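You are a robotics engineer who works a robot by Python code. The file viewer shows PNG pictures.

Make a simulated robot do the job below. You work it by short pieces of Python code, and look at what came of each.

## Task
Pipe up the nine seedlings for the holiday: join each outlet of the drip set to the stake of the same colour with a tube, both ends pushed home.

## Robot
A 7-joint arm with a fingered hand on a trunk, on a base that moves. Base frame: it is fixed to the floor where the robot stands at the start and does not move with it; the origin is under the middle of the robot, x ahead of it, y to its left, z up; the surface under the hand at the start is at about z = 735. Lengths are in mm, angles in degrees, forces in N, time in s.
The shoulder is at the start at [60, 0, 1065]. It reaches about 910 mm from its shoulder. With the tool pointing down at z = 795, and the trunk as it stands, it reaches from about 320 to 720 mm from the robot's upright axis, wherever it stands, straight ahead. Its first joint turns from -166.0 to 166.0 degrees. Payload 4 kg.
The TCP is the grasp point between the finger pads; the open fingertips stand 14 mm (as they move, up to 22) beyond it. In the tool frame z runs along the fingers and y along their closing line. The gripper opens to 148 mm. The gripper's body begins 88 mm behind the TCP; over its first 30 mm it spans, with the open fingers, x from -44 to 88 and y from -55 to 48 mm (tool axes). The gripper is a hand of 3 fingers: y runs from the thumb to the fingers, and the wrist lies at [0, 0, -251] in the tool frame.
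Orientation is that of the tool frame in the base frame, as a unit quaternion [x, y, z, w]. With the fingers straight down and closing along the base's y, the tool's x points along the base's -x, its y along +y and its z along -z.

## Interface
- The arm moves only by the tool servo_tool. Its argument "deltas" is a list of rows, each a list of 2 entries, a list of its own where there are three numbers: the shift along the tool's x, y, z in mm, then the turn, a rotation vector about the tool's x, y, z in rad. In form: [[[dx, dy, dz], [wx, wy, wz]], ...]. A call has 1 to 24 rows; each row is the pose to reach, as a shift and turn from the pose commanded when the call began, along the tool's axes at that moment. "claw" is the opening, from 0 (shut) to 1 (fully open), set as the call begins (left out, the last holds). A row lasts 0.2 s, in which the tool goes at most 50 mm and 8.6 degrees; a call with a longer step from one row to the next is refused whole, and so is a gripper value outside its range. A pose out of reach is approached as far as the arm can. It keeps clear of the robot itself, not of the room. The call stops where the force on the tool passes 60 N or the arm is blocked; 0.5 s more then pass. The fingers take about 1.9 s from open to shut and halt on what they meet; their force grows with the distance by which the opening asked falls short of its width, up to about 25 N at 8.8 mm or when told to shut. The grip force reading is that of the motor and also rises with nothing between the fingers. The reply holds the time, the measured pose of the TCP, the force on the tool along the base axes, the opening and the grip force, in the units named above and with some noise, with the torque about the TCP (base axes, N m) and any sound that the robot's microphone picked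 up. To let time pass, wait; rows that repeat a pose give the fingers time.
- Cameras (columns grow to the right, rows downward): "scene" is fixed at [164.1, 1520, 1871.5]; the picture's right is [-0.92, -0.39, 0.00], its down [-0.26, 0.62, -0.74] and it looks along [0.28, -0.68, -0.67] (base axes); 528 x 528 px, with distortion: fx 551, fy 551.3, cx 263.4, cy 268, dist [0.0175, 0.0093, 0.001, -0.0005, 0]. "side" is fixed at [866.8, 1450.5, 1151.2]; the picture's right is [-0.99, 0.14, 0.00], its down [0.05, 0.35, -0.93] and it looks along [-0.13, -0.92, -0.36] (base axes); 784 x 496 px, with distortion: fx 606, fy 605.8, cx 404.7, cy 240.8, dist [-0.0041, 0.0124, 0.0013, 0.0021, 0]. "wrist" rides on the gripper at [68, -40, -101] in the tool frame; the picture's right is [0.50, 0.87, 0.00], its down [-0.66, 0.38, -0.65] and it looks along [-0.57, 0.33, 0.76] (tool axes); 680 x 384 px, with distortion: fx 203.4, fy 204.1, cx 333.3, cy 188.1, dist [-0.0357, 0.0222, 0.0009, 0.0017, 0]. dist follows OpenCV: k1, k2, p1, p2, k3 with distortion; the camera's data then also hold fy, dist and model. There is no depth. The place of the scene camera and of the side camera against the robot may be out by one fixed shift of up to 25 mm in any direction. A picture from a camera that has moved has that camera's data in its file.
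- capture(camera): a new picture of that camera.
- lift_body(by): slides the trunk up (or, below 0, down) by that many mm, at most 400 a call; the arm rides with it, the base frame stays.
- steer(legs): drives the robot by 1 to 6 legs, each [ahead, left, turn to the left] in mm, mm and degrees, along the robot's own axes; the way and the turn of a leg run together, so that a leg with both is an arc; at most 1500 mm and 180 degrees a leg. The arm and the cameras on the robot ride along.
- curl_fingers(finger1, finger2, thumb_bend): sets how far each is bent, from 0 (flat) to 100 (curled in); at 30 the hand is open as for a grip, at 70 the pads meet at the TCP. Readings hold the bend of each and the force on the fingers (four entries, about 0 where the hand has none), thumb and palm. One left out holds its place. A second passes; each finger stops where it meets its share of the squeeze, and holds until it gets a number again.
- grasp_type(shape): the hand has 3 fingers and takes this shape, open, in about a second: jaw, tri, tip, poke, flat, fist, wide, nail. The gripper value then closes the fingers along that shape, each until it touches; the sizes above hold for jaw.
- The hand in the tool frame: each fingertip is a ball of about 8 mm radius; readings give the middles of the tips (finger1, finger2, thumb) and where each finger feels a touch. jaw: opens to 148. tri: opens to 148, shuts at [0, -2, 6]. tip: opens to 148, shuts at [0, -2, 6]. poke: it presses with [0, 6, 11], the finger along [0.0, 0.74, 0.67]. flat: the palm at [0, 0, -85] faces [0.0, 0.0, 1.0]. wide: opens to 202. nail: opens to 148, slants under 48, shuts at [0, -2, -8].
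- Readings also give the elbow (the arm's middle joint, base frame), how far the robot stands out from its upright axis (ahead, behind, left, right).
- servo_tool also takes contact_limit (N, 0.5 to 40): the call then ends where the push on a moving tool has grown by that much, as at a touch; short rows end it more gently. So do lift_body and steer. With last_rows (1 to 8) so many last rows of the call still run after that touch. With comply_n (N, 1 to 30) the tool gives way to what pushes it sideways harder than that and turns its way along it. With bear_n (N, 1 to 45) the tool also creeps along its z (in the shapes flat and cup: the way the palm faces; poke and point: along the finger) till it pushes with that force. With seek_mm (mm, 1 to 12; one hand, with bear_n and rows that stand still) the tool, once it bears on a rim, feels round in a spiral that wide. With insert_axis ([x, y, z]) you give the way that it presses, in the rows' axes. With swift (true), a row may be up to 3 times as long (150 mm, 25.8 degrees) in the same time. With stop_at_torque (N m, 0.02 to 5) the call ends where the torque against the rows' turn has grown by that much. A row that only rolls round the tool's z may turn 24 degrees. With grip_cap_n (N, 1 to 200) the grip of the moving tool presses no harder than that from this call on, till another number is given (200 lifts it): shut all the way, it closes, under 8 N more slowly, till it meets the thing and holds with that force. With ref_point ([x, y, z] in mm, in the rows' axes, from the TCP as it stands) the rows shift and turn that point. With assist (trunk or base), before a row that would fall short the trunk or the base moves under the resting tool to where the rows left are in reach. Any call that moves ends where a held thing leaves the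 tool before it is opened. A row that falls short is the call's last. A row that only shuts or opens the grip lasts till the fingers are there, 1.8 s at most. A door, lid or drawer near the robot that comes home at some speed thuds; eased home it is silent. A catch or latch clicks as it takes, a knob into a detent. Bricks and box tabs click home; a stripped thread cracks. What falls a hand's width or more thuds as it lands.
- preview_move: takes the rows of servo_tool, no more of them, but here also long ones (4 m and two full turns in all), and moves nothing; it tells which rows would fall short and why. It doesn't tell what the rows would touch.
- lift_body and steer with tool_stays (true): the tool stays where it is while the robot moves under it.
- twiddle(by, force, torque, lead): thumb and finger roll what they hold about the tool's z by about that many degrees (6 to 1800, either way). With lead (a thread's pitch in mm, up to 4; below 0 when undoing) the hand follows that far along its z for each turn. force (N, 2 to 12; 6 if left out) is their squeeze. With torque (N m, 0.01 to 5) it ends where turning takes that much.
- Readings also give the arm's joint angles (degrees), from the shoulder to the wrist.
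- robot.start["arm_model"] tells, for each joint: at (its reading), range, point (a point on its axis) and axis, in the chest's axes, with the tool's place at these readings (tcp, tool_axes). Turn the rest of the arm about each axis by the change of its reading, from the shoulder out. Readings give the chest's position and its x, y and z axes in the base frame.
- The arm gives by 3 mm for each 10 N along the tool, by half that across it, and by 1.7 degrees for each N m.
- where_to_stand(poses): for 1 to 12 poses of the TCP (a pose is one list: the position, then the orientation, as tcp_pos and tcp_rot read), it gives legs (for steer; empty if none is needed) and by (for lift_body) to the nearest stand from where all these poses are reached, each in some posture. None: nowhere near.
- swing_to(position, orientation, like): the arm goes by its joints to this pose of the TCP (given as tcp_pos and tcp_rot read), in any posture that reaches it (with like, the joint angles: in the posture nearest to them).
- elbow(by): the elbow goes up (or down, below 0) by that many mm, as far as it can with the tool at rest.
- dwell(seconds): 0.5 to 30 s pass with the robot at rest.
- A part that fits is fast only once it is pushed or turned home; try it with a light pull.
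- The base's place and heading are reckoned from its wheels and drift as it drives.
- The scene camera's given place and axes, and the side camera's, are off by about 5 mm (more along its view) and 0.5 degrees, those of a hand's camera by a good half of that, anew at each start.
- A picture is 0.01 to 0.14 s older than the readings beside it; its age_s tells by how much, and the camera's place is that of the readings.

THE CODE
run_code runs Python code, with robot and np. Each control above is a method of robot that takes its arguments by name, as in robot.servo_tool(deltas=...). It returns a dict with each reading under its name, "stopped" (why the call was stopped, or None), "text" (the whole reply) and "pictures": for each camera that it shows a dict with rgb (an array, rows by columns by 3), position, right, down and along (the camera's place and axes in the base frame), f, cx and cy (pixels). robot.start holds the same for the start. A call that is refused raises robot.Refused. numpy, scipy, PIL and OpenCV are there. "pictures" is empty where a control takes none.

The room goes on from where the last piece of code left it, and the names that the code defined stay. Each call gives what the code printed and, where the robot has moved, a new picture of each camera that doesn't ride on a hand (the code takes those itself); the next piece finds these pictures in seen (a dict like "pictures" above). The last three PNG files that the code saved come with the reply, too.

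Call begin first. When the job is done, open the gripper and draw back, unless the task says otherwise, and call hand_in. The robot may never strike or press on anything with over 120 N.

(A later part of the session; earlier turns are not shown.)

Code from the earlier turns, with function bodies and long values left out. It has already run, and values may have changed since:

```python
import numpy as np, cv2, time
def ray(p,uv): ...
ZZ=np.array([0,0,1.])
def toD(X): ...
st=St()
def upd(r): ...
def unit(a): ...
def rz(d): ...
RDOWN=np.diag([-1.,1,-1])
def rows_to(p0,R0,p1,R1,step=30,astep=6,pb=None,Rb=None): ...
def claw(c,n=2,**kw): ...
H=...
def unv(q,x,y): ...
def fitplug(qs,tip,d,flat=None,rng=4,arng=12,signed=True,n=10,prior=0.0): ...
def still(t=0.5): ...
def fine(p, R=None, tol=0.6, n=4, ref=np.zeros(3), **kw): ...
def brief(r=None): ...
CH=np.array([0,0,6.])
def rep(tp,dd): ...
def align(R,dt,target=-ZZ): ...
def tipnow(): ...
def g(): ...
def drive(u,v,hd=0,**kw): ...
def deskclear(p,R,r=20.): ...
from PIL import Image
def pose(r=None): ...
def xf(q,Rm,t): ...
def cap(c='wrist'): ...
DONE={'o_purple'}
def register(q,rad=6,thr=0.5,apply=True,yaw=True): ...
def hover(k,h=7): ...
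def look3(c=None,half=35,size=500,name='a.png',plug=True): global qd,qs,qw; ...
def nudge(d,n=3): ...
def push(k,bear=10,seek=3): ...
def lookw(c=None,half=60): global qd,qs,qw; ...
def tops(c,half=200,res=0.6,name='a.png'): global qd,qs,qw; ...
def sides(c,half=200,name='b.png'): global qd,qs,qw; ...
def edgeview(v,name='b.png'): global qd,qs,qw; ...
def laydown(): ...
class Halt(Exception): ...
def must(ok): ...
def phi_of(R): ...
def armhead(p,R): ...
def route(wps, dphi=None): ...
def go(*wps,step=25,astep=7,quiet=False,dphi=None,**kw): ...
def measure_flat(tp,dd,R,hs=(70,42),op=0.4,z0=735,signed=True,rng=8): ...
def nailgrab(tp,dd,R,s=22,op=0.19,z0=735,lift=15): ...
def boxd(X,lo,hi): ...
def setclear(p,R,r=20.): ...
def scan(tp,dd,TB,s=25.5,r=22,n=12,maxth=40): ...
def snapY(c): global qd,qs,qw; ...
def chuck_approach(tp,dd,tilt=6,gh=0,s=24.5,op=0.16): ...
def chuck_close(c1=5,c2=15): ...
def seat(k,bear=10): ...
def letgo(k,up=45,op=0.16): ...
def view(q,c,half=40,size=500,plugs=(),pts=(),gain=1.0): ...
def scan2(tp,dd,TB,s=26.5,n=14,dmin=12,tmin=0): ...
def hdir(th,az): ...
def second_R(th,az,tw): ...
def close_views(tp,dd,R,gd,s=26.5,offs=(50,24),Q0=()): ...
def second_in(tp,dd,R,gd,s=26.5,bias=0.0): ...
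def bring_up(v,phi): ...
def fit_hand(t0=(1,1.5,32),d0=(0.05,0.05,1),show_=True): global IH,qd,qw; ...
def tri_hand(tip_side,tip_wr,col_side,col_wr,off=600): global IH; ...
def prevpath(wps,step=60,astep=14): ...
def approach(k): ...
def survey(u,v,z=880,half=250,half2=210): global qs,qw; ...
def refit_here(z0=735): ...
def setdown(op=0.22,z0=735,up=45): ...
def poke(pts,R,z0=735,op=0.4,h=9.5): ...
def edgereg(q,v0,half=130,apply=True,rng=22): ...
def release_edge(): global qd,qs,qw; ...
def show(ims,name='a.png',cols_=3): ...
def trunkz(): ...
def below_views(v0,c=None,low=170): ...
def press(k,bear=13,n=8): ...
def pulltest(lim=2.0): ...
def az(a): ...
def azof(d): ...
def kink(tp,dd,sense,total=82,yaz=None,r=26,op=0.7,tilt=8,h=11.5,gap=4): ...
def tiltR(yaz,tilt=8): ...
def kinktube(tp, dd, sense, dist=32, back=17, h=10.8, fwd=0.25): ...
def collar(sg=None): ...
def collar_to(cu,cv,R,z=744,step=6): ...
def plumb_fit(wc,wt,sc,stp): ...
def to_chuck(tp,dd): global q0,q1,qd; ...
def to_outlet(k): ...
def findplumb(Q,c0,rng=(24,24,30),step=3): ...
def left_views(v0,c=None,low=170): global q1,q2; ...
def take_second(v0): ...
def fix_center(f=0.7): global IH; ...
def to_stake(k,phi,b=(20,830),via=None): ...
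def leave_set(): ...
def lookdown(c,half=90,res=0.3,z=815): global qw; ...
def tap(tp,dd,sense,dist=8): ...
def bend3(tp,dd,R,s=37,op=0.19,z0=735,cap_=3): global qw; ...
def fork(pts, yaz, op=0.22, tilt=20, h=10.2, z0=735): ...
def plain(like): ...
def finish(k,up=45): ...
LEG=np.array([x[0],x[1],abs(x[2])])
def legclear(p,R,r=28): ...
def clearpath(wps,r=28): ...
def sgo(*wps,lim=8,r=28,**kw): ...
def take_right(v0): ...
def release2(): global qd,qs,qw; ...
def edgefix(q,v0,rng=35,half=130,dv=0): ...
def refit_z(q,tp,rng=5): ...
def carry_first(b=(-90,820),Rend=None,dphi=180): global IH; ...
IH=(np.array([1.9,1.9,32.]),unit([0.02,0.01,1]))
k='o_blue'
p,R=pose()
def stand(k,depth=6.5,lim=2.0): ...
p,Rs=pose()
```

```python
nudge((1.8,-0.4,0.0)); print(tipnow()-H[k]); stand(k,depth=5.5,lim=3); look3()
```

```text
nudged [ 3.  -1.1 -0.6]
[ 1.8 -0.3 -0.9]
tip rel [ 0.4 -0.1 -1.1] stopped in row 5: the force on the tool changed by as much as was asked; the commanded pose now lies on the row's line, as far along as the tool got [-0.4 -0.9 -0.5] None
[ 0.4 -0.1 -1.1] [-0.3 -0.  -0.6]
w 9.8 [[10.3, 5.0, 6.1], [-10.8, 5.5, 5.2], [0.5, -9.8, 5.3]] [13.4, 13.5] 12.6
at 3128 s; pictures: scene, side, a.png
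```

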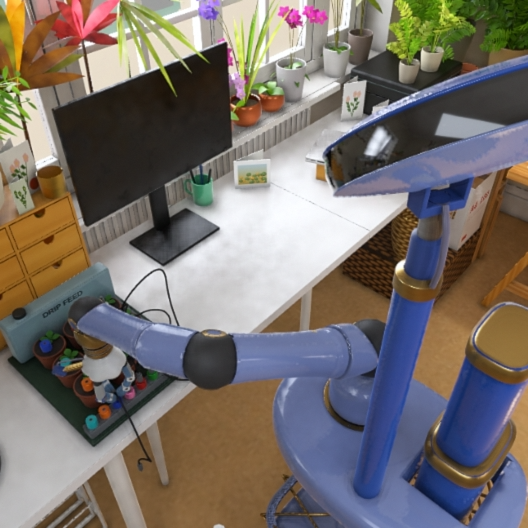

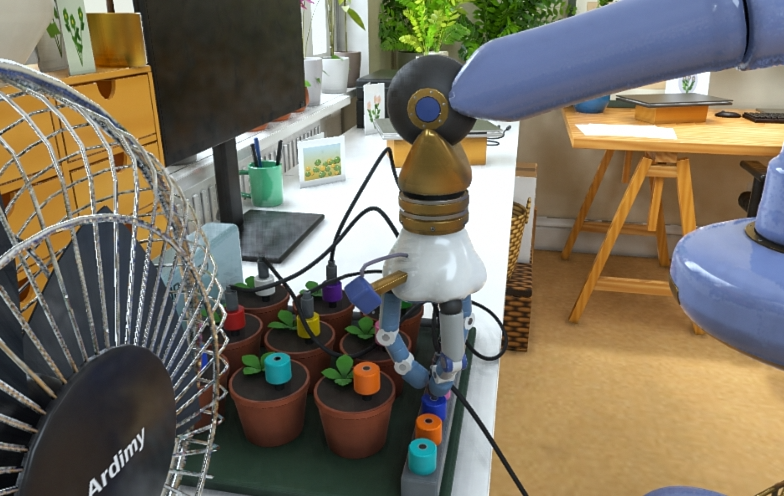

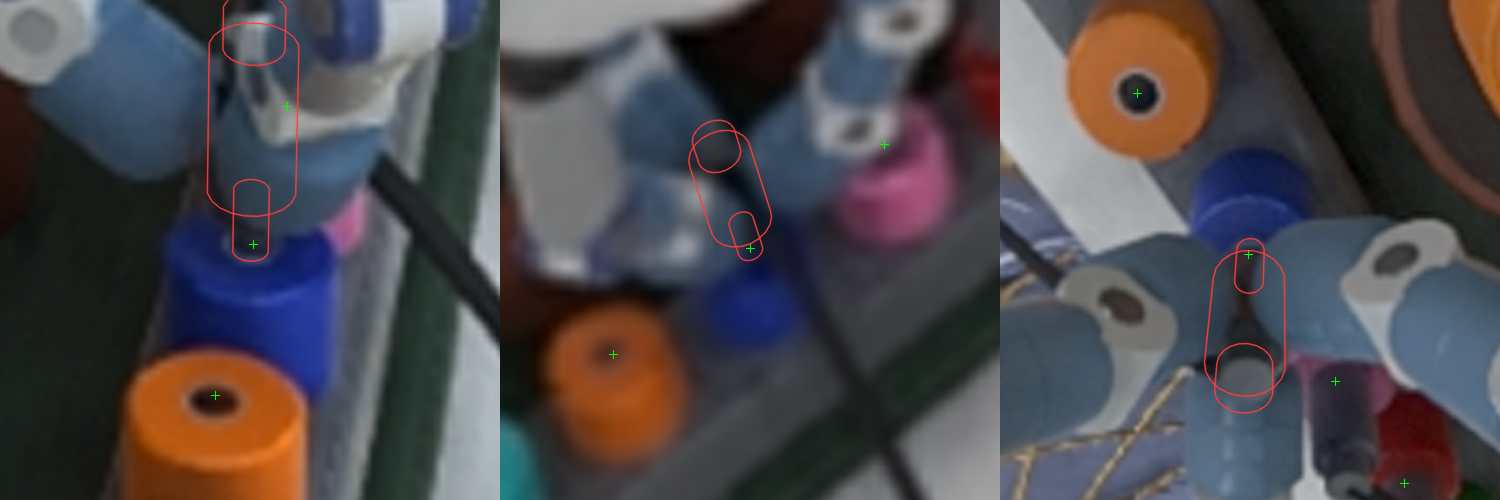

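```python
for i in range(6):
    nudge((0,0,-0.9),n=3); F=toD(st.r.get('mean force',st.r['contact_force'])); t_=tipnow()-H[k]; print(t_,F,st.r.get('heard'))
    if t_[2]<-4.0 or F[2]>6.5: break
look3(); g()
```

```text
nudged [-0.   0.1  0. ]
[ 0.4 -0.  -1.1] [-0.4 -0.2  0.5] None
nudged [ 0.3 -0.2 -0.4]
[ 0.6 -0.2 -1.5] [-1.1  0.4  2.8] None
nudged [ 0.4  0.  -2. ]
[ 1.1 -0.2 -3.5] [-1.3  0.1  3.7] None
nudged [1.  0.5 0.3]
[ 2.1  0.3 -3.2] [-1.6 -0.7  4.3] None
nudged [ 0.6  0.5 -0.4]
[ 2.6  0.7 -3.6] [-1.4 -0.5  6. ] None
nudged [-0.1 -0.  -0.3]
[ 2.6  0.7 -3.9] [-1.  -0.8  7.1] None
w 9.3 [[10.3, 5.0, 6.1], [-10.8, 5.5, 5.2], [0.5, -9.8, 5.3]] [13.6, 14.8] 13.2
at 3132 s; pictures: scene, side, a.png
```

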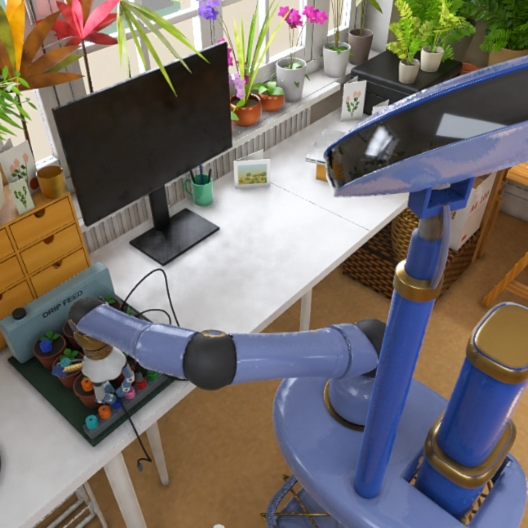

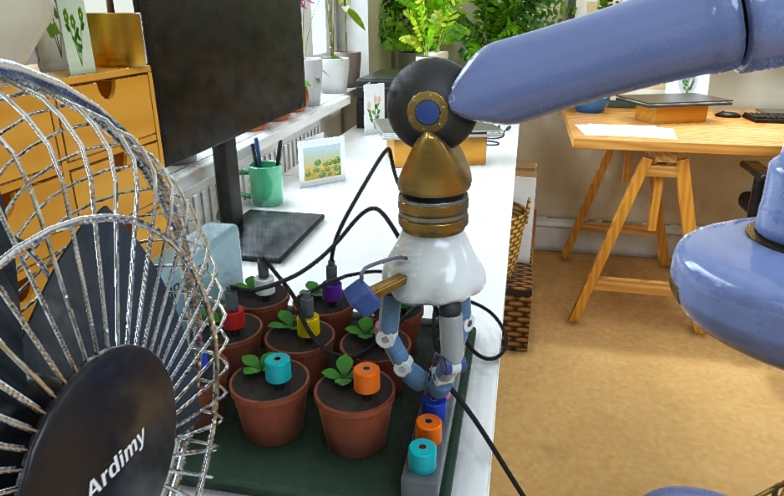

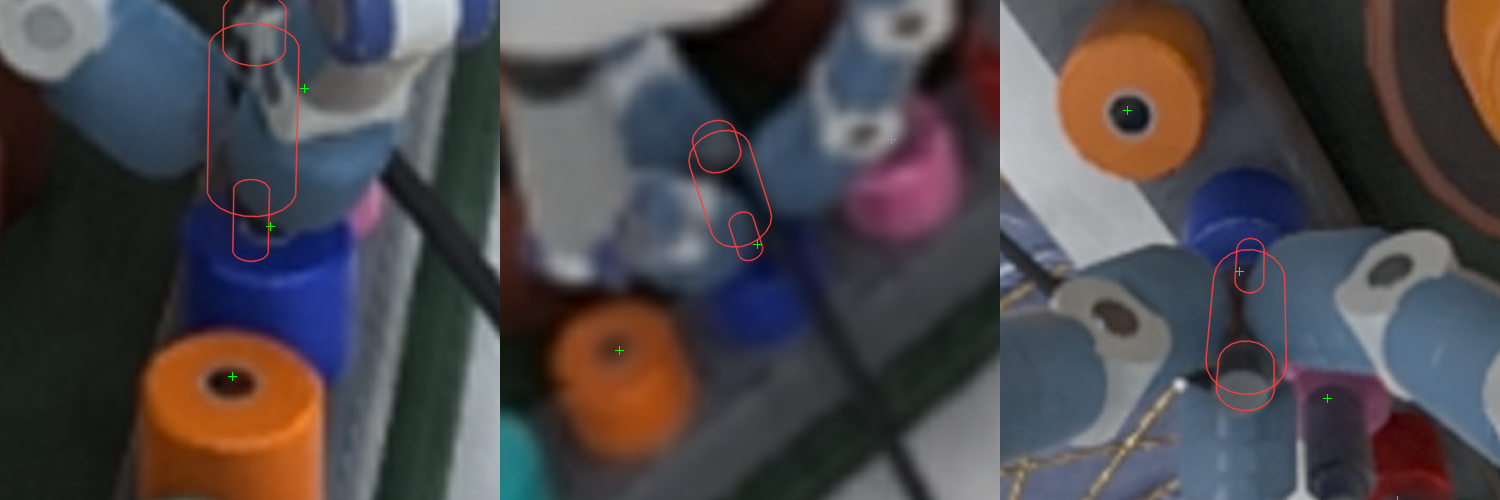

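```python
nudge((-1.6,-0.4,1.0)); print(tipnow()-H[k],toD(st.r['mean force']))
claw(0.16,n=3,grip_cap_n=200); still(1.0); Ptmp,Rtmp=pose(); look3(H[k]+ZZ*15,plug=False,name='b.png')
go((Ptmp+ZZ*45,Rtmp),step=8,quiet=True); look3(H[k]+ZZ*15,plug=False)
```

```text
nudged [-2.3 -0.7  0.6]
[ 0.3  0.1 -3.3] [0.6 0.8 5.4]
at 3139 s; pictures: scene, side, b.png, a.png
```

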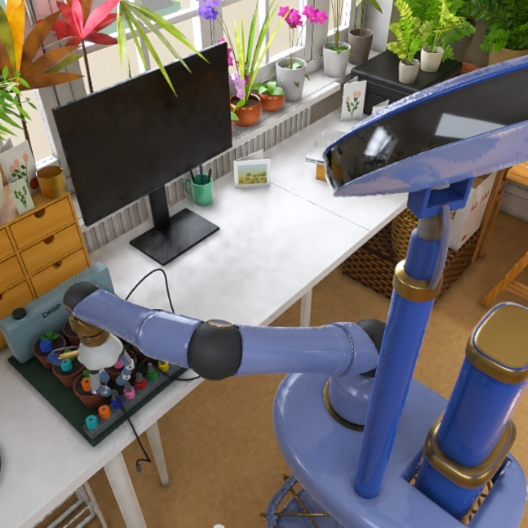

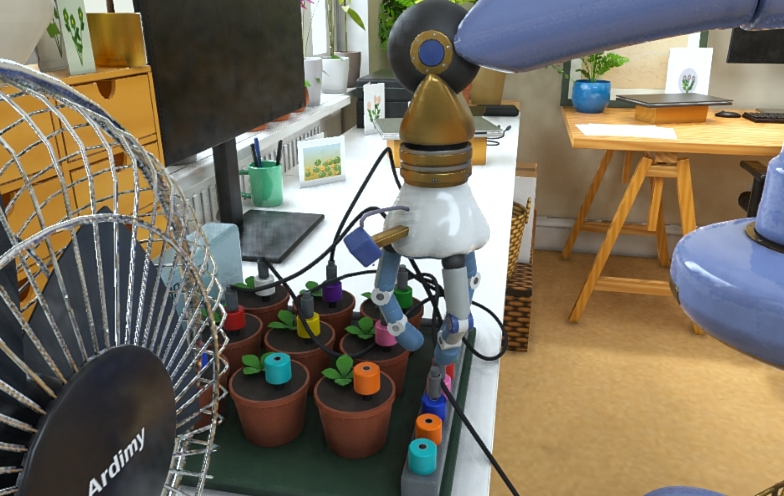

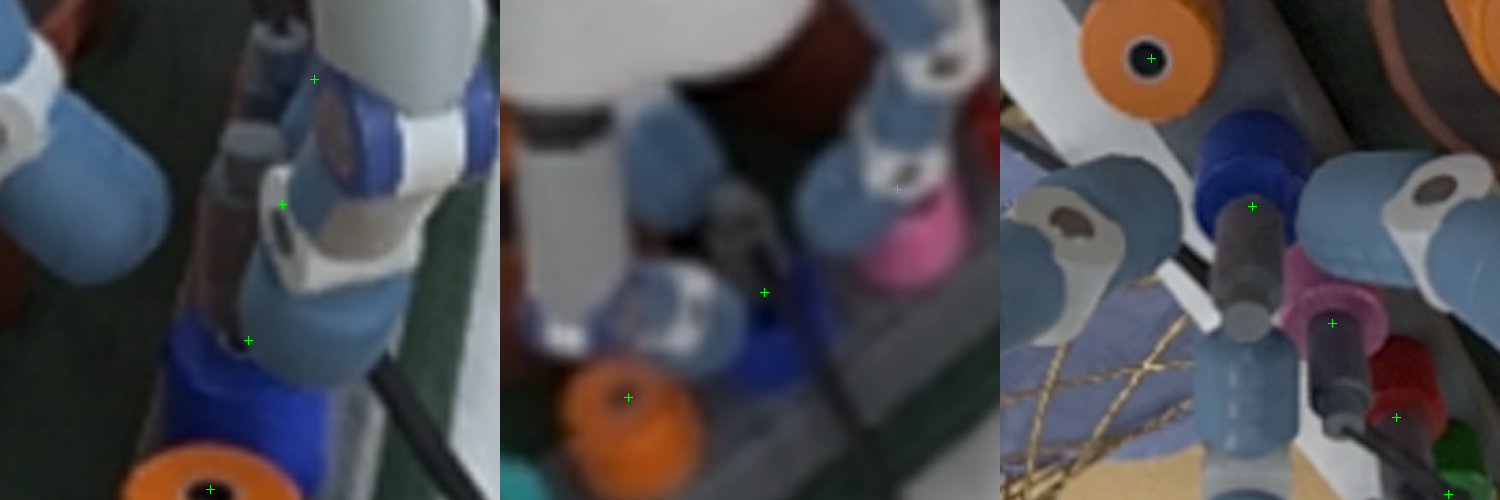

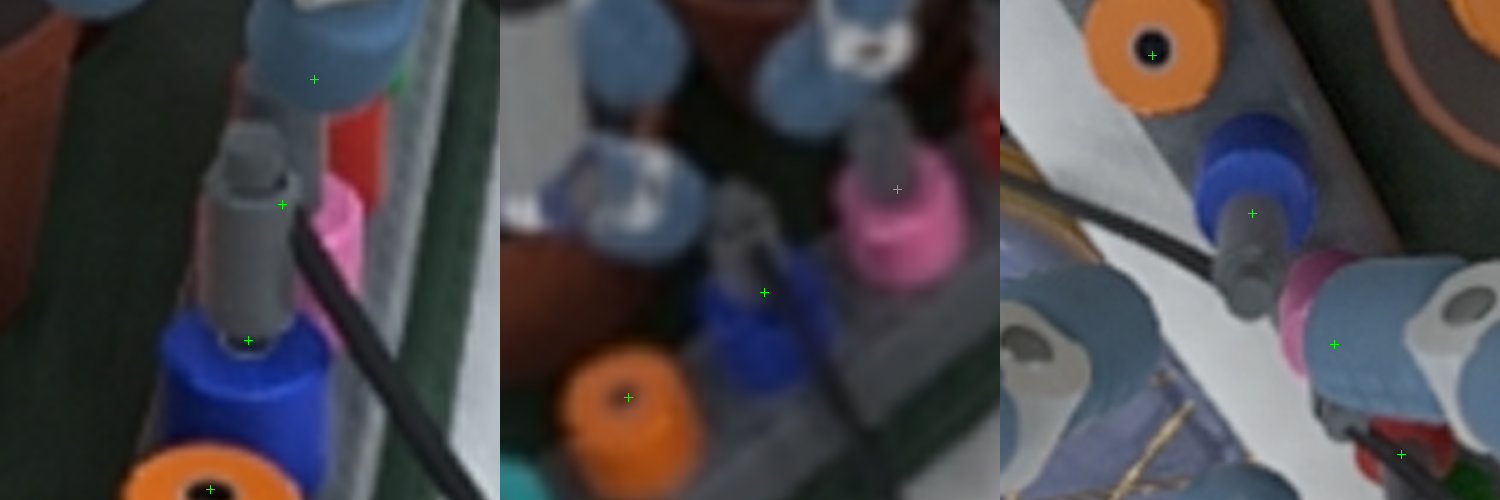

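```python
p,R=pose(); go(((p[0]-5,p[1],1010),R),step=15,quiet=True); claw(0.32,n=2)
v0=H['o_blue'][1]
go(((290,1030,1030),RDOWN@rz(27)),dphi=-123,step=20,astep=8); 
for like in ([10,10,15,115,0,60,-40],[20,0,0,120,0,45,-40]):
    try:
        plain(like); break
    except robot.Refused as e: print('refused',e)
go(((290,v0-115,1020),RDOWN@rz(-40)),step=20,astep=8,quiet=True)
drive(-140,745,tool_stays=True)
go(((268,v0-125,1010),RDOWN@rz(-60)),step=20); still()
```

```text
t 3146.0 p [ 290.4 1030.3 1032.9] F [ 1.5 -0.9  0.3] w 47.8 0.0 J [-93, 10, -68, 108, 10, 69, -41] []
t 3148.7 p [ 290.  1030.2 1032.4] F [-0.5 -0.5  0.6] w 47.8 0.0 J [-10, 4, 23, 108, -2, 68, -30] []
elbow [   9.8  854.7 1370.1]
base [-142.3  750.2   -0.5] t 3154.0 p [ 290.  1057.8 1019.5] F [-0.5  0.2 -1.2] w 47.8 0.1 J [-16, 26, 33, 85, -14, 74, -80] []
t 3155.0 p [ 268.3 1043.5 1011.2] F [-0.3  0.9  0. ] w 47.8 0.1 J [-12, 22, 37, 92, -14, 70, -99] []
at 3156 s; pictures: scene, side
```

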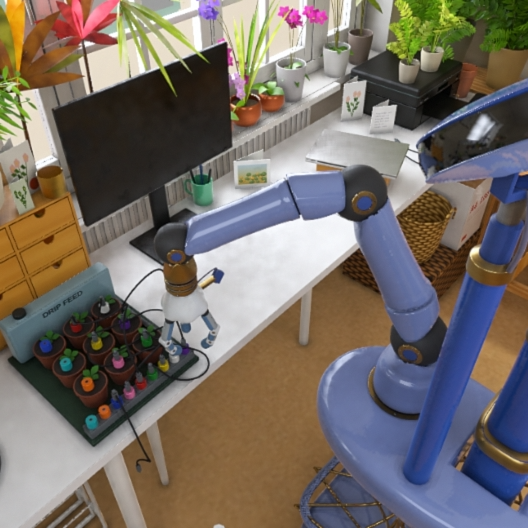

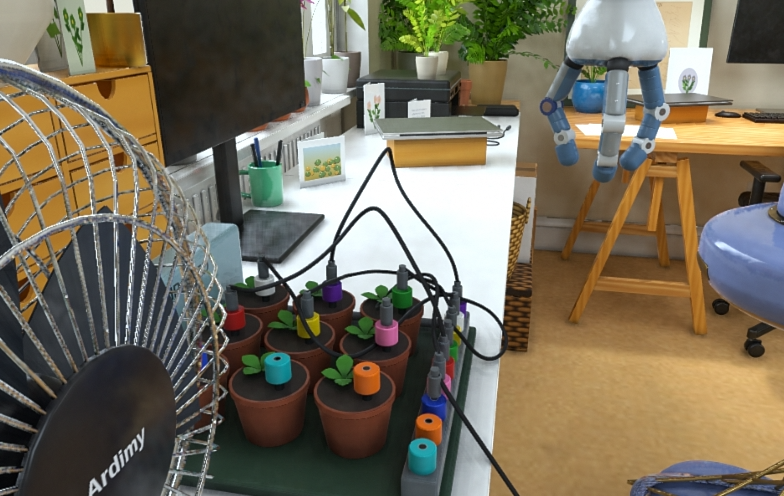

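```python
Rr,gr=second_R(40,-129,-35); c=np.array([406,v0-4,492.])
upd(robot.lift_body(by=-200)); brief()
R1,_=second_R(40,-129,-15)
sgo(((268,v0-125,660),RDOWN@rz(-70)),((275,v0-100,570),R1),(c+[-75,-60,0],R1),step=15,astep=5); still(0.7); q1=cap('wrist'); qs=cap('scene')
print('elbow',toD(st.r['elbow']))
show([view(q1,c,70,600,gain=1.6,pts=[c-ZZ*27]),view(qs,c,70,600,gain=1.6,pts=[c-ZZ*27])],'a.png')
```

```text
t 3158.5 p [ 269.2 1044.7  810.2] F [-0.6  0.2  0.5] w 47.8 0.1 J [-12, 22, 37, 92, -14, 70, -99] []
t 3165.0 p [ 331.4 1108.6  491.1] F [ 0.1  0.  -0.4] w 47.9 0.0 J [-56, 59, -22, 114, -31, -38, -102] []
elbow [ 78.3 990.7 983.4]
at 3166 s; pictures: scene, side, a.png
```

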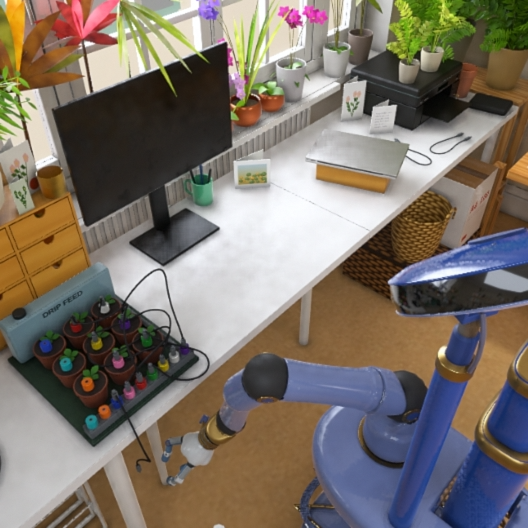

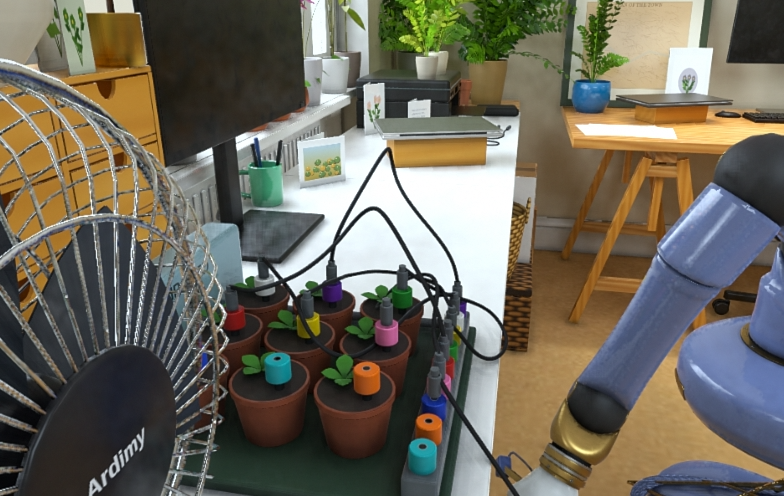

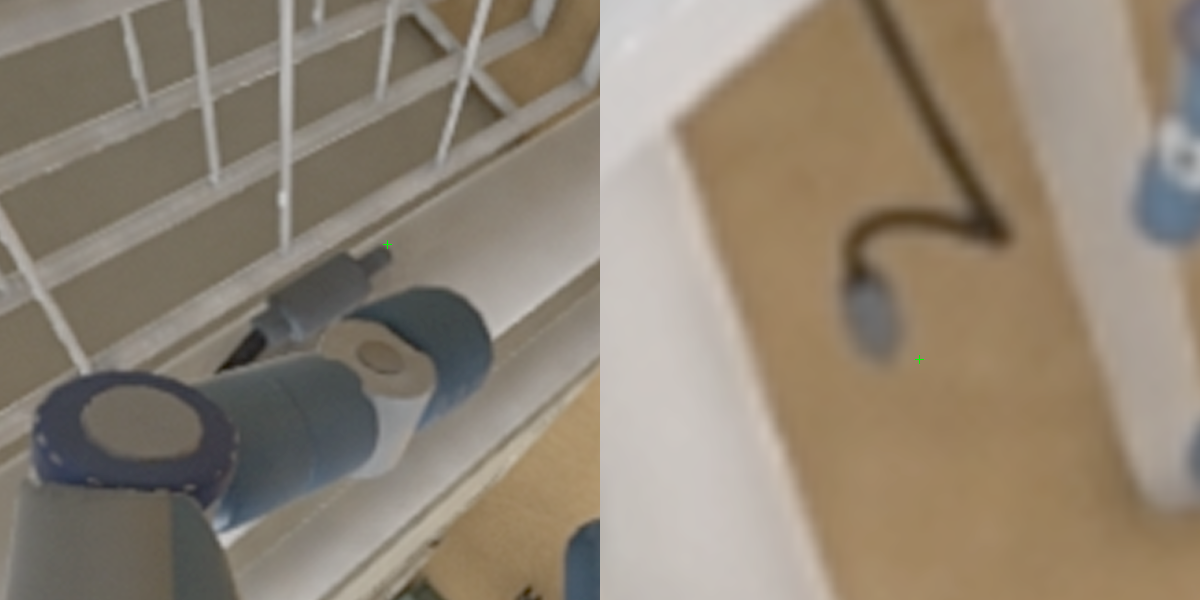

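```python
sgo((c-gr*65,Rr),step=10,astep=4,quiet=True); still(0.7); q2=cap('wrist'); print(st.r['joint angles'])
res=findplumb([q1,q2],c-ZZ*27,rng=(15,18,15)); print(res)
tp=res[0][1]; tp,dd,s_=fitplug([q1,q2],tp,-ZZ,signed=False,rng=3,arng=5,prior=0.08); print(tp,dd,s_)
def legpts(q):
    out=[]; C=np.array([LEG[0],LEG[1],0.]); d=C-q['position']; d[2]=0; L=np.linalg.norm(d); a=np.degrees(np.arccos(LEG[2]/L))
    for sg in (1,-1):
        e=rz(sg*a)@(-d/L)*LEG[2]
        out+=[C+e+ZZ*z for z in range(400,600,15)]
    return out
show([view(q,tp-dd*19,70,650,gain=1.6,plugs=[(tp,dd)],pts=legpts(q)) for q in (q1,q2)],'a.png')
```

```text
[-51.7, 69.5, -25.9, 96.5, -43.3, -36.0, -108.4]
[(2.71, array([ 406., 1169.,  465.])), (2.69, array([ 406., 1172.,  465.])), (2.11, array([ 406., 1172.,  462.])), (2.1, array([ 406., 1166.,  468.]))]
[ 405.6 1171.   464.8] [-0.  0. -1.] 1.9933328089136333
at 3169 s; pictures: scene, side, a.png
```

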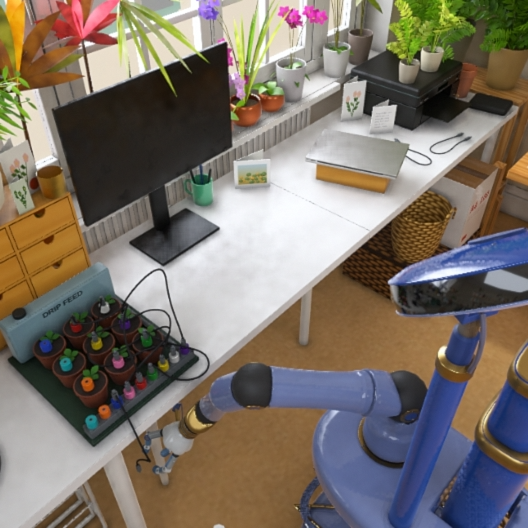

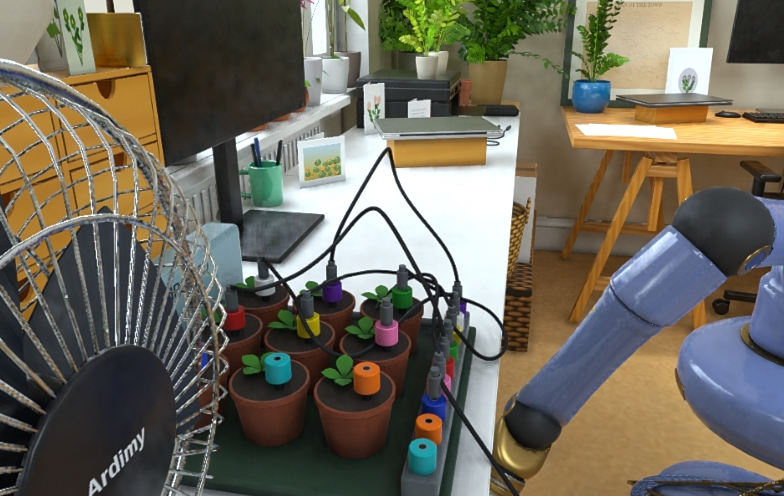

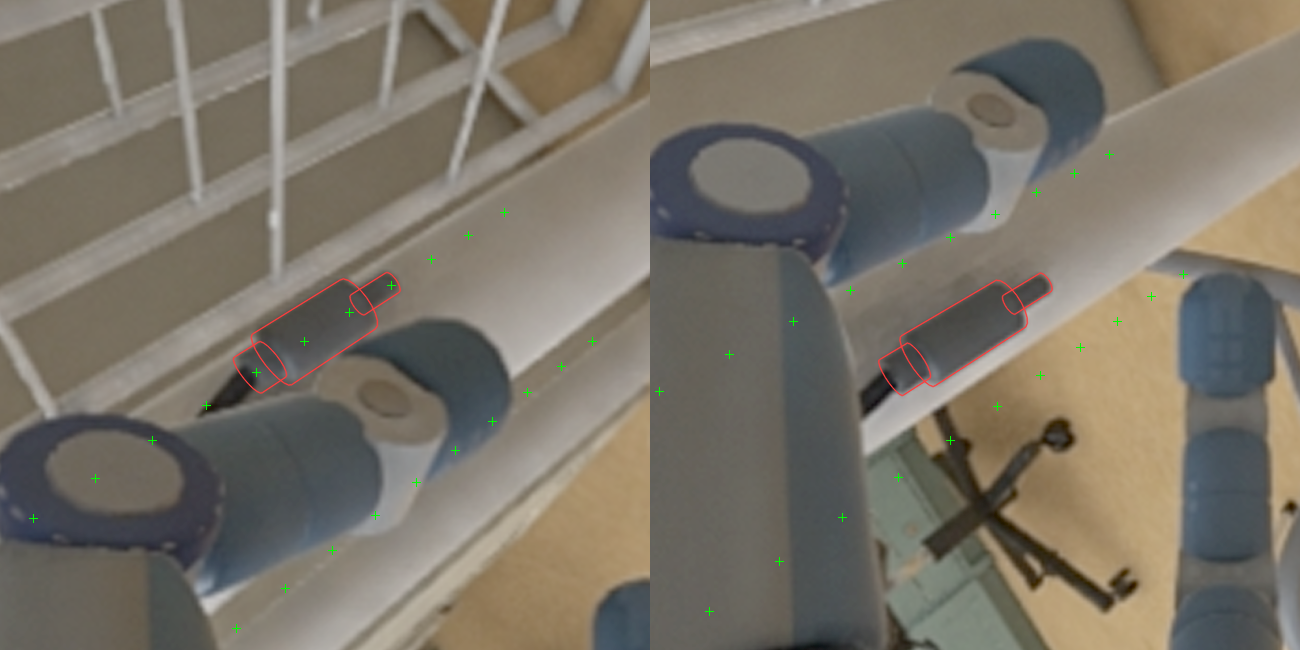

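```python
from scipy.optimize import least_squares
def legfit(obs):
    L=[]
    for q,px,sg in obs:
        r_=ray(q,unv(q,*px)); r_=r_[1] if isinstance(r_,tuple) else r_
        d=unit([r_[0],r_[1],0])[:2]; L.append((q['position'][:2],np.array([d[1],-d[0]]),sg))
    f=lambda x:[ (x[:2]-o)@n+sg*x[2] for o,n,sg in L]+[0.3*(x[2]-23.4)]
    s=least_squares(f,LEG); print(s.x,s.fun); return s.x
LG=legfit([(q1,(560,152),1),(q1,(640,104),1),(q1,(600,310),-1),(q1,(520,368),-1),(q2,(500,100),1),(q2,(630,38),1),(q2,(550,235),-1),(q2,(260,425),-1)])
LEG0=LEG; LEG=tuple(LG)
cc=tp-dd*27.5
for th,az_,tw in [(40,-129,-35),(40,-129,-45),(40,-125,-35),(40,-129,-25),(42,-124,-30)]:
    R,gd=second_R(th,az_,tw); p=cc-R@CH; print(th,az_,tw,[int(legclear(p,R,r)) for r in (28,24,20)],int(deskclear(p,R,28)[0]))
print(st.r['fingertips'])
```

```text
[ 406.8 1226.2   24.2] [ 0.3  0.6  0.1 -0.9 -0.6 -0.3  1.2 -0.4  0.2]
40 -129 -35 [12, 13, 13] 21
40 -129 -45 [13, 14, 14] 21
40 -125 -35 [14, 14, 15] 12
40 -129 -25 [8, 9, 10] 21
42 -124 -30 [13, 13, 14] 16
[[26.9, 16.1, 5.9], [-26.7, 15.0, 5.4], [0.3, -31.9, 6.7]]
at 3169 s; pictures: none, as the robot has not moved
```

```python
tp,dd,Q=close_views(tp,dd,Rr,gr,s=27.5,Q0=[q1,q2],offs=(45,24)); print(st.r['joint angles'], toD(st.r['contact_force']))
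```

```text
[ 405.6 1171.5  464.9] [-0.01, -0.01, -1.0] 1.98 shift [0.  0.6 0.1]
[ 405.2 1172.8  464.6] [-0.01, -0.01, -1.0] 2.04 shift [-0.4  1.3 -0.4]
[-53.7, 66.0, -23.9, 95.0, -46.2, -30.4, -104.3] [0.3 0.4 0.5]
at 3172 s; pictures: scene, side, a.png
```

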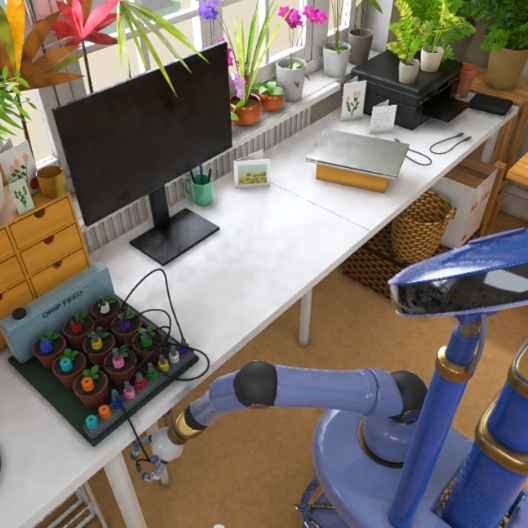

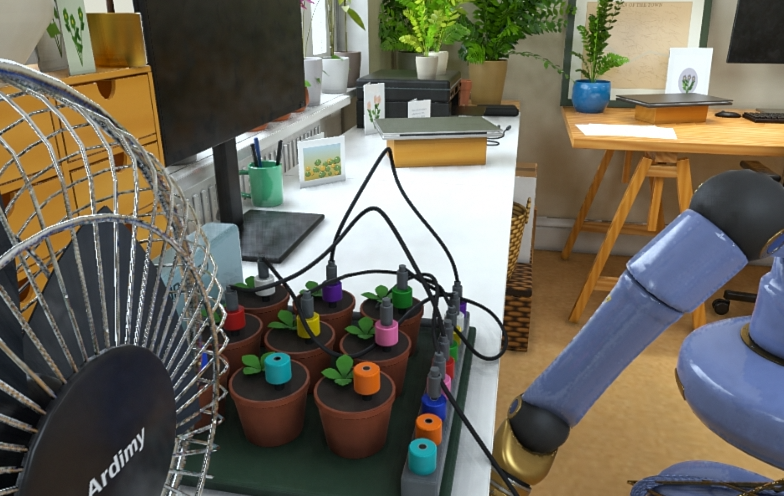

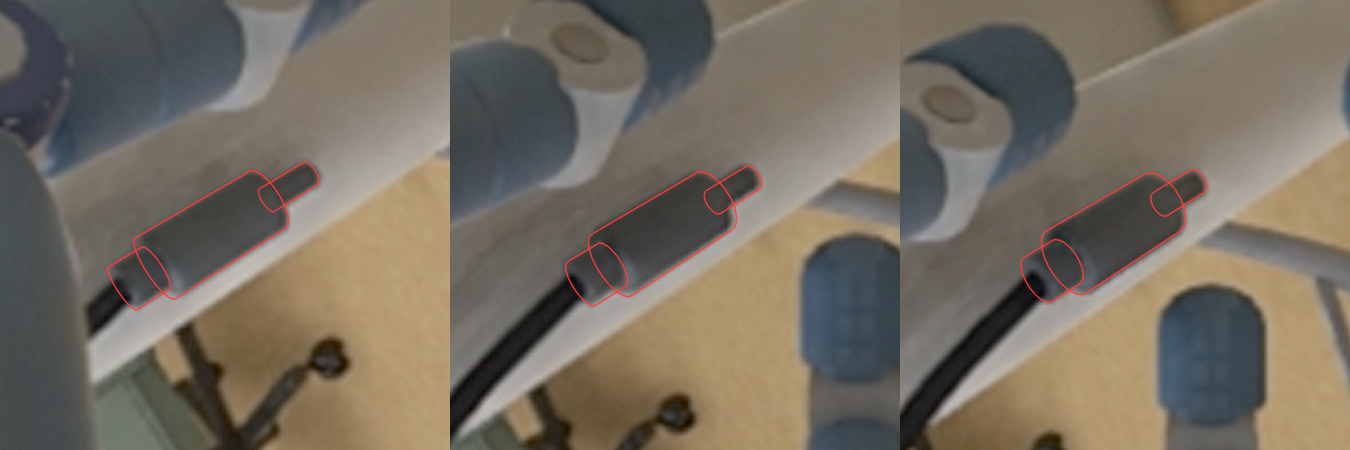

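```python
dd=-ZZ*1.0; tp=np.array([405.4,1172.3,464.7]); second_in(tp,dd,Rr,gr,s=27.5); brief()
```

```text
err [ 0.3  0.1 -0.4]
tip in tool [ 7.6 16.  27.5] dir [0.27, 0.58, 0.77] theta 40 axis at z=6: [-0.1 -0.3  6. ] s=28.1
t 3176.3 p [ 402.8 1169.2  497.2] F [ 0.1 -0.1  0.1] w 28.5 0.1 J [-54, 65, -22, 93, -49, -27, -102] []
at 3176 s; pictures: scene, side, a.png
```

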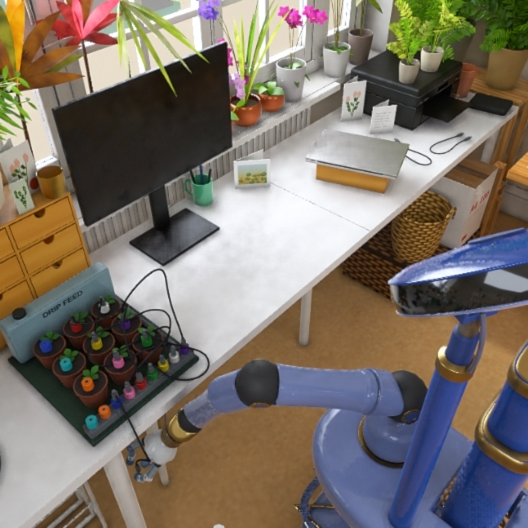

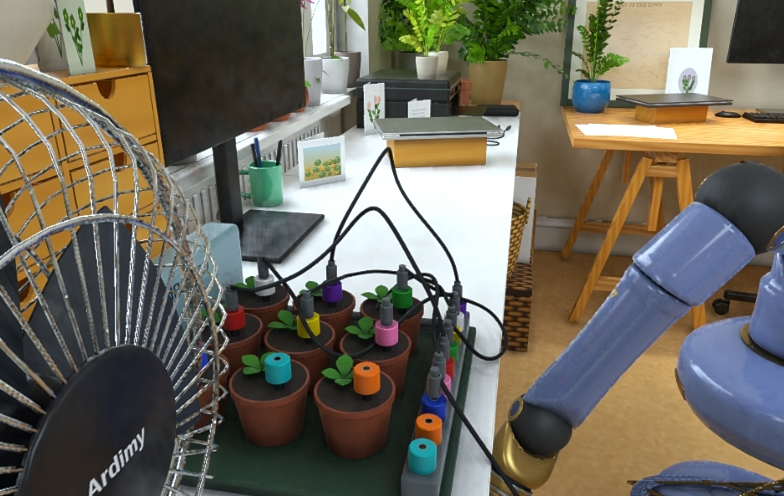

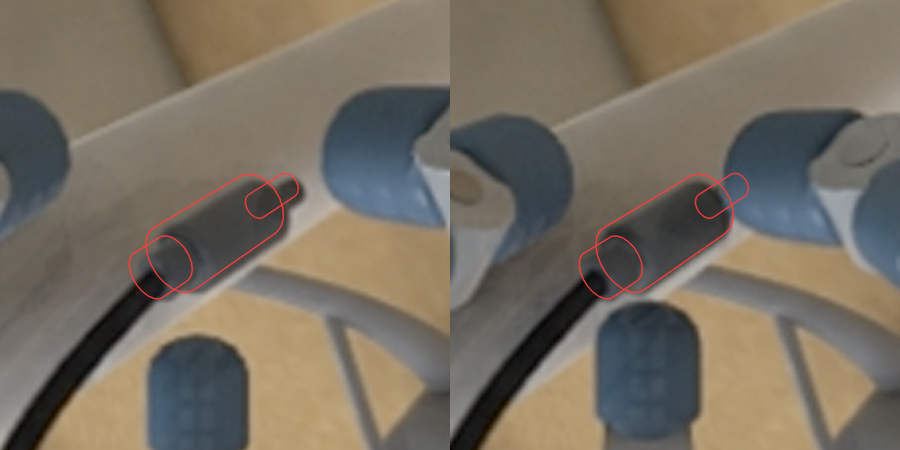

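```python
nudge((0.3,0.3,-1.0)); still(0.5); rep(tp,dd)
chuck_close(3,10); q=cap('wrist'); p,R=pose()
Image.fromarray(view(q,p+R@np.array([0,0,10.]),35,500,gain=1.6)).save('b.png')
if st.r['gripper_width']>6:
    sgo(((385,v0-30,505),R),((310,v0-55,525),R),((270,v0-60,575),R),((265,v0-50,660),RDOWN@rz(-65)),((262,v0-20,780),RDOWN@rz(-30)),((285,v0+10,880),RDOWN@rz(27)),step=12,astep=5,r=15); g(); fit_hand((0,2,35),(0.1,0.1,1))
```

```text
nudged [ 0.8 -0.3 -1.7]
tip in tool [ 6.5 15.5 26.1] dir [0.27, 0.58, 0.77] theta 40 axis at z=6: [-0.7  0.3  6. ] s=26.2
w 8.1 [[9.1, 5.1, 4.9], [-11.1, 6.1, 5.2], [-0.3, -9.9, 5.8]] [2.1, 2.6] 1.4
w 8.5 [[9.1, 5.1, 4.9], [-11.0, 6.4, 4.8], [-0.2, -9.6, 5.2]] [7.7, 8.3] 6.6
[[4.1, 3.4, 5.3], [-5.3, 3.6, 5.3], [-0.1, -6.2, 4.2]]
t 3192.6 p [ 283.9 1179.   881.8] F [0.3 0.1 0.2] w 8.3 9.9 J [-47, 41, 7, 45, -4, 95, -12] ['touch: [[5.0, 3.5, 5.0], [-6.1, 3.7, 5.7], [-0.3, -6.4, 4.9]]']
w 8.3 [[9.1, 3.7, 5.2], [-11.0, 6.4, 4.8], [-0.2, -9.6, 5.2]] [8.2, 8.3] 7.0
at 3194 s; pictures: scene, side, b.png, a.png
```

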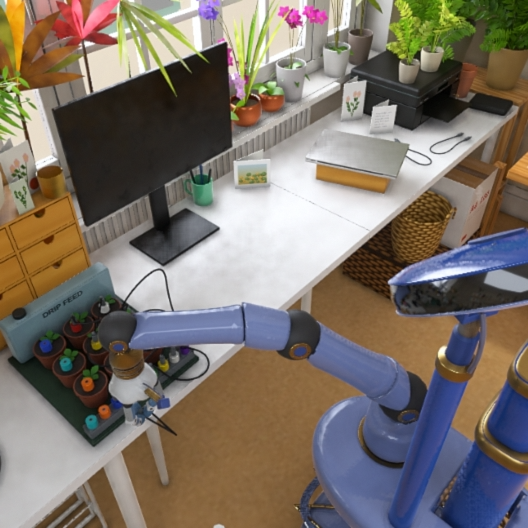

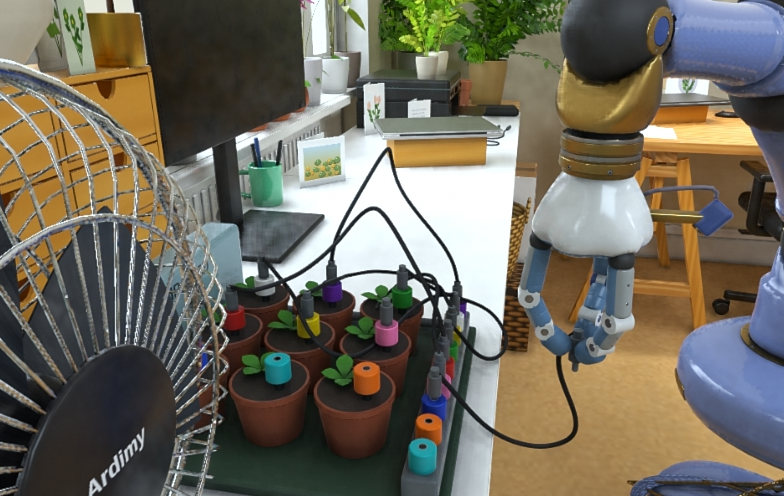

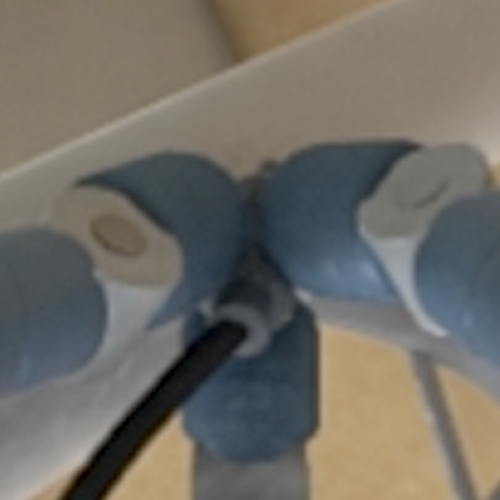

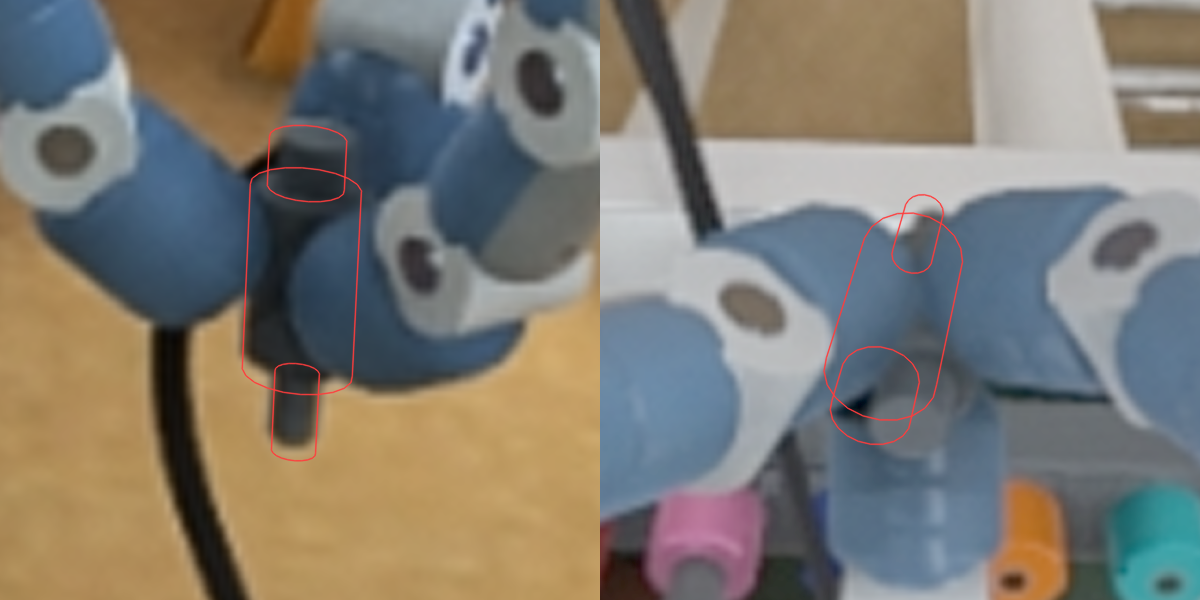

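```python
t,d=tri_hand((292,437),(930,222),(305,135),(908,422)); fix_center()
LEG=LEG0
drive(-90,830,tool_stays=True); upd(robot.lift_body(by=1040-trunkz(),tool_stays=True)); brief()
R9=align(RDOWN@rz(140),IH[1])
go(((300,1215,885),R9),dphi=113,step=10,astep=5); still(0.8); g(); look3(np.array([370,1200,800.]),half=130)
```

```text
[array([0.1, 0.1]), array([-0.1,  0.1])] [array([0.6, 0.6]), array([-0.5,  1. ])] len 38.3
tip in tool [ 0.1  2.9 32.9] dir [0.06, 0.03, 1.0] theta 4 axis at z=6: [-1.6  1.9  6. ] s=26.9
centre [-1.5  1.2] axis [-1.6  1.9] lam -0.8 IH [ 0.4  2.7 32.4] [0.06, 0.03, 1.0]
base [-90.1 829.    0.1] t 3196.3 p [ 282.3 1178.6  881.1] F [-0.3 -0.2  0.1] w 8.3 10.2 J [-43, 20, 8, 79, -2, 82, -13] ['touch: [[5.4, 2.8, 5.3], [-6.9, 4.1, 5.2], [1.2, -5.6, 4.1]]']
t 3200.0 p [ 283.  1178.4  879.9] F [-0.2 -0.5 -0.3] w 8.3 10.4 J [-43, 30, 7, 100, -4, 50, -11] ['touch: [[5.3, 3.3, 5.4], [-5.9, 3.1, 4.9], [-0.1, -6.7, 3.9]]']
t 3205.3 p [ 300.1 1215.2  886.3] F [ 0.3 -1.4  0. ] w 8.3 9.5 J [-59, 38, -16, 86, 14, 61, 88] ['touch: [[4.8, 3.4, 4.5], [-5.3, 3.7, 5.1], [-0.2, -5.4, 4.0]]']
w 8.3 [[9.1, 3.7, 5.2], [-11.0, 6.4, 4.8], [-0.2, -9.6, 5.2]] [8.1, 8.3] 7.2
at 3207 s; pictures: scene, side, a.png
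```

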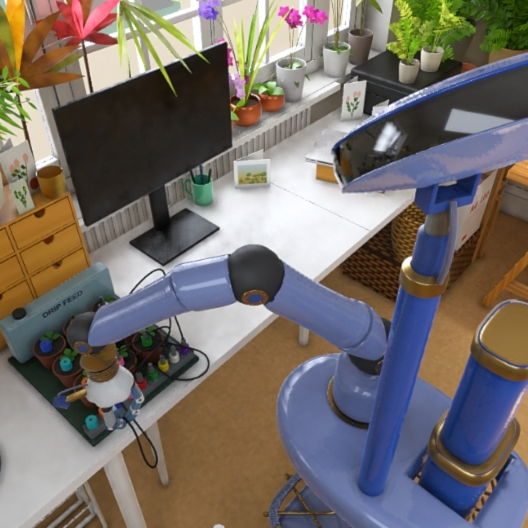

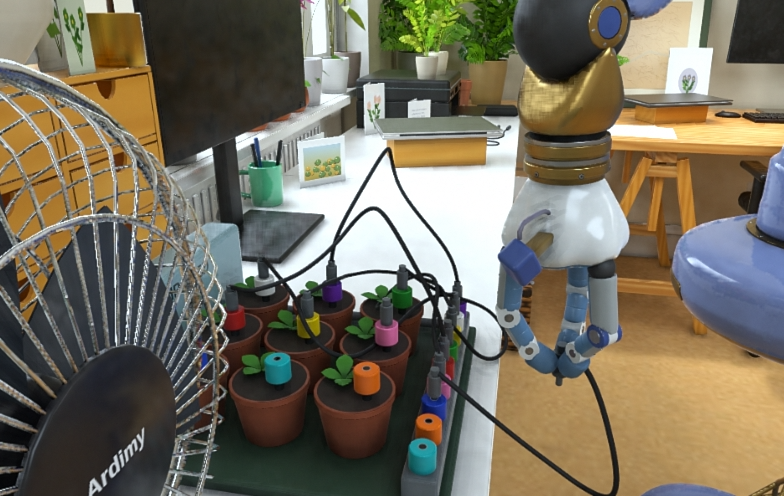

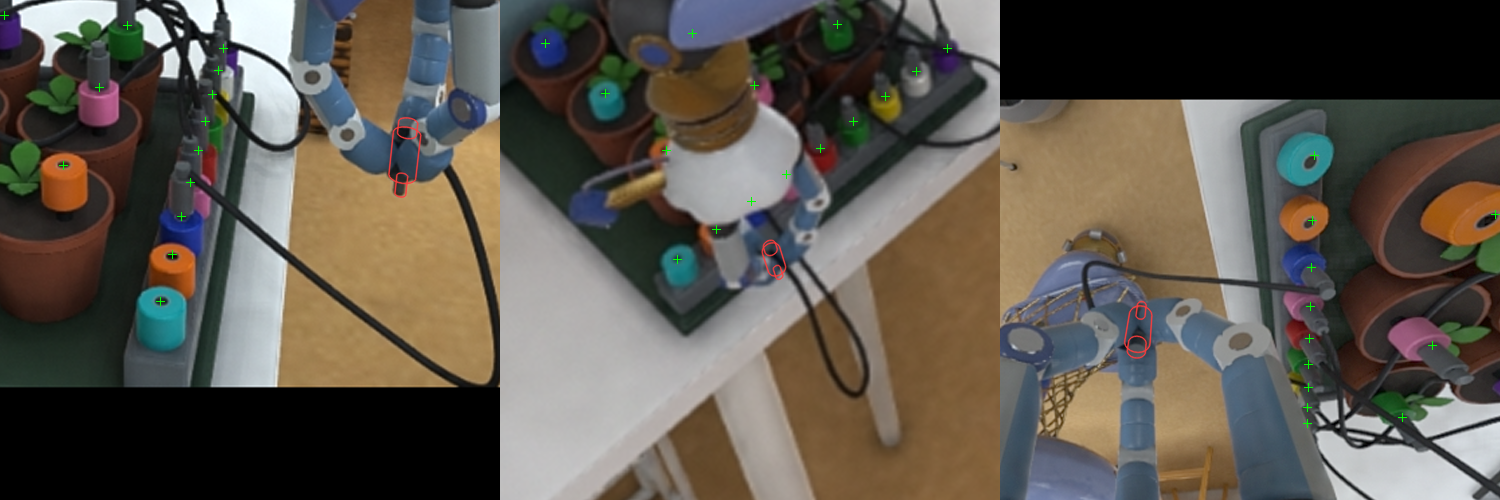

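```python
k='o_cyan'; DONE.add('o_blue')
go((H[k]+np.array([-30,0,60])-R9@IH[0],R9),(H[k]+ZZ*50-R9@IH[0],R9),step=10,quiet=True); still(); register(cap('wrist'),rad=9); approach(k); print(st.r['joint angles'])
```

```text
reg [('o_cyan', [3.0, 0.5]), ('s_cyan', [3.0, -1.0])]
shift [3. 0.] yaw -0.10 n 2
reg [('o_cyan', [-2.0, 0.8]), ('s_cyan', [-3.5, 0.8])]
shift [-2.4  0.8] yaw -0.03 n 2
hover err [ 0.4  0.8 -0.3]
w 8.3 [[9.1, 3.7, 5.2], [-11.0, 6.4, 4.8], [-0.2, -9.6, 5.2]] [8.2, 8.3] 7.0
[-49.0, 61.3, -14.8, 51.9, 15.3, 72.5, 85.7]
at 3217 s; pictures: scene, side, a.png
```

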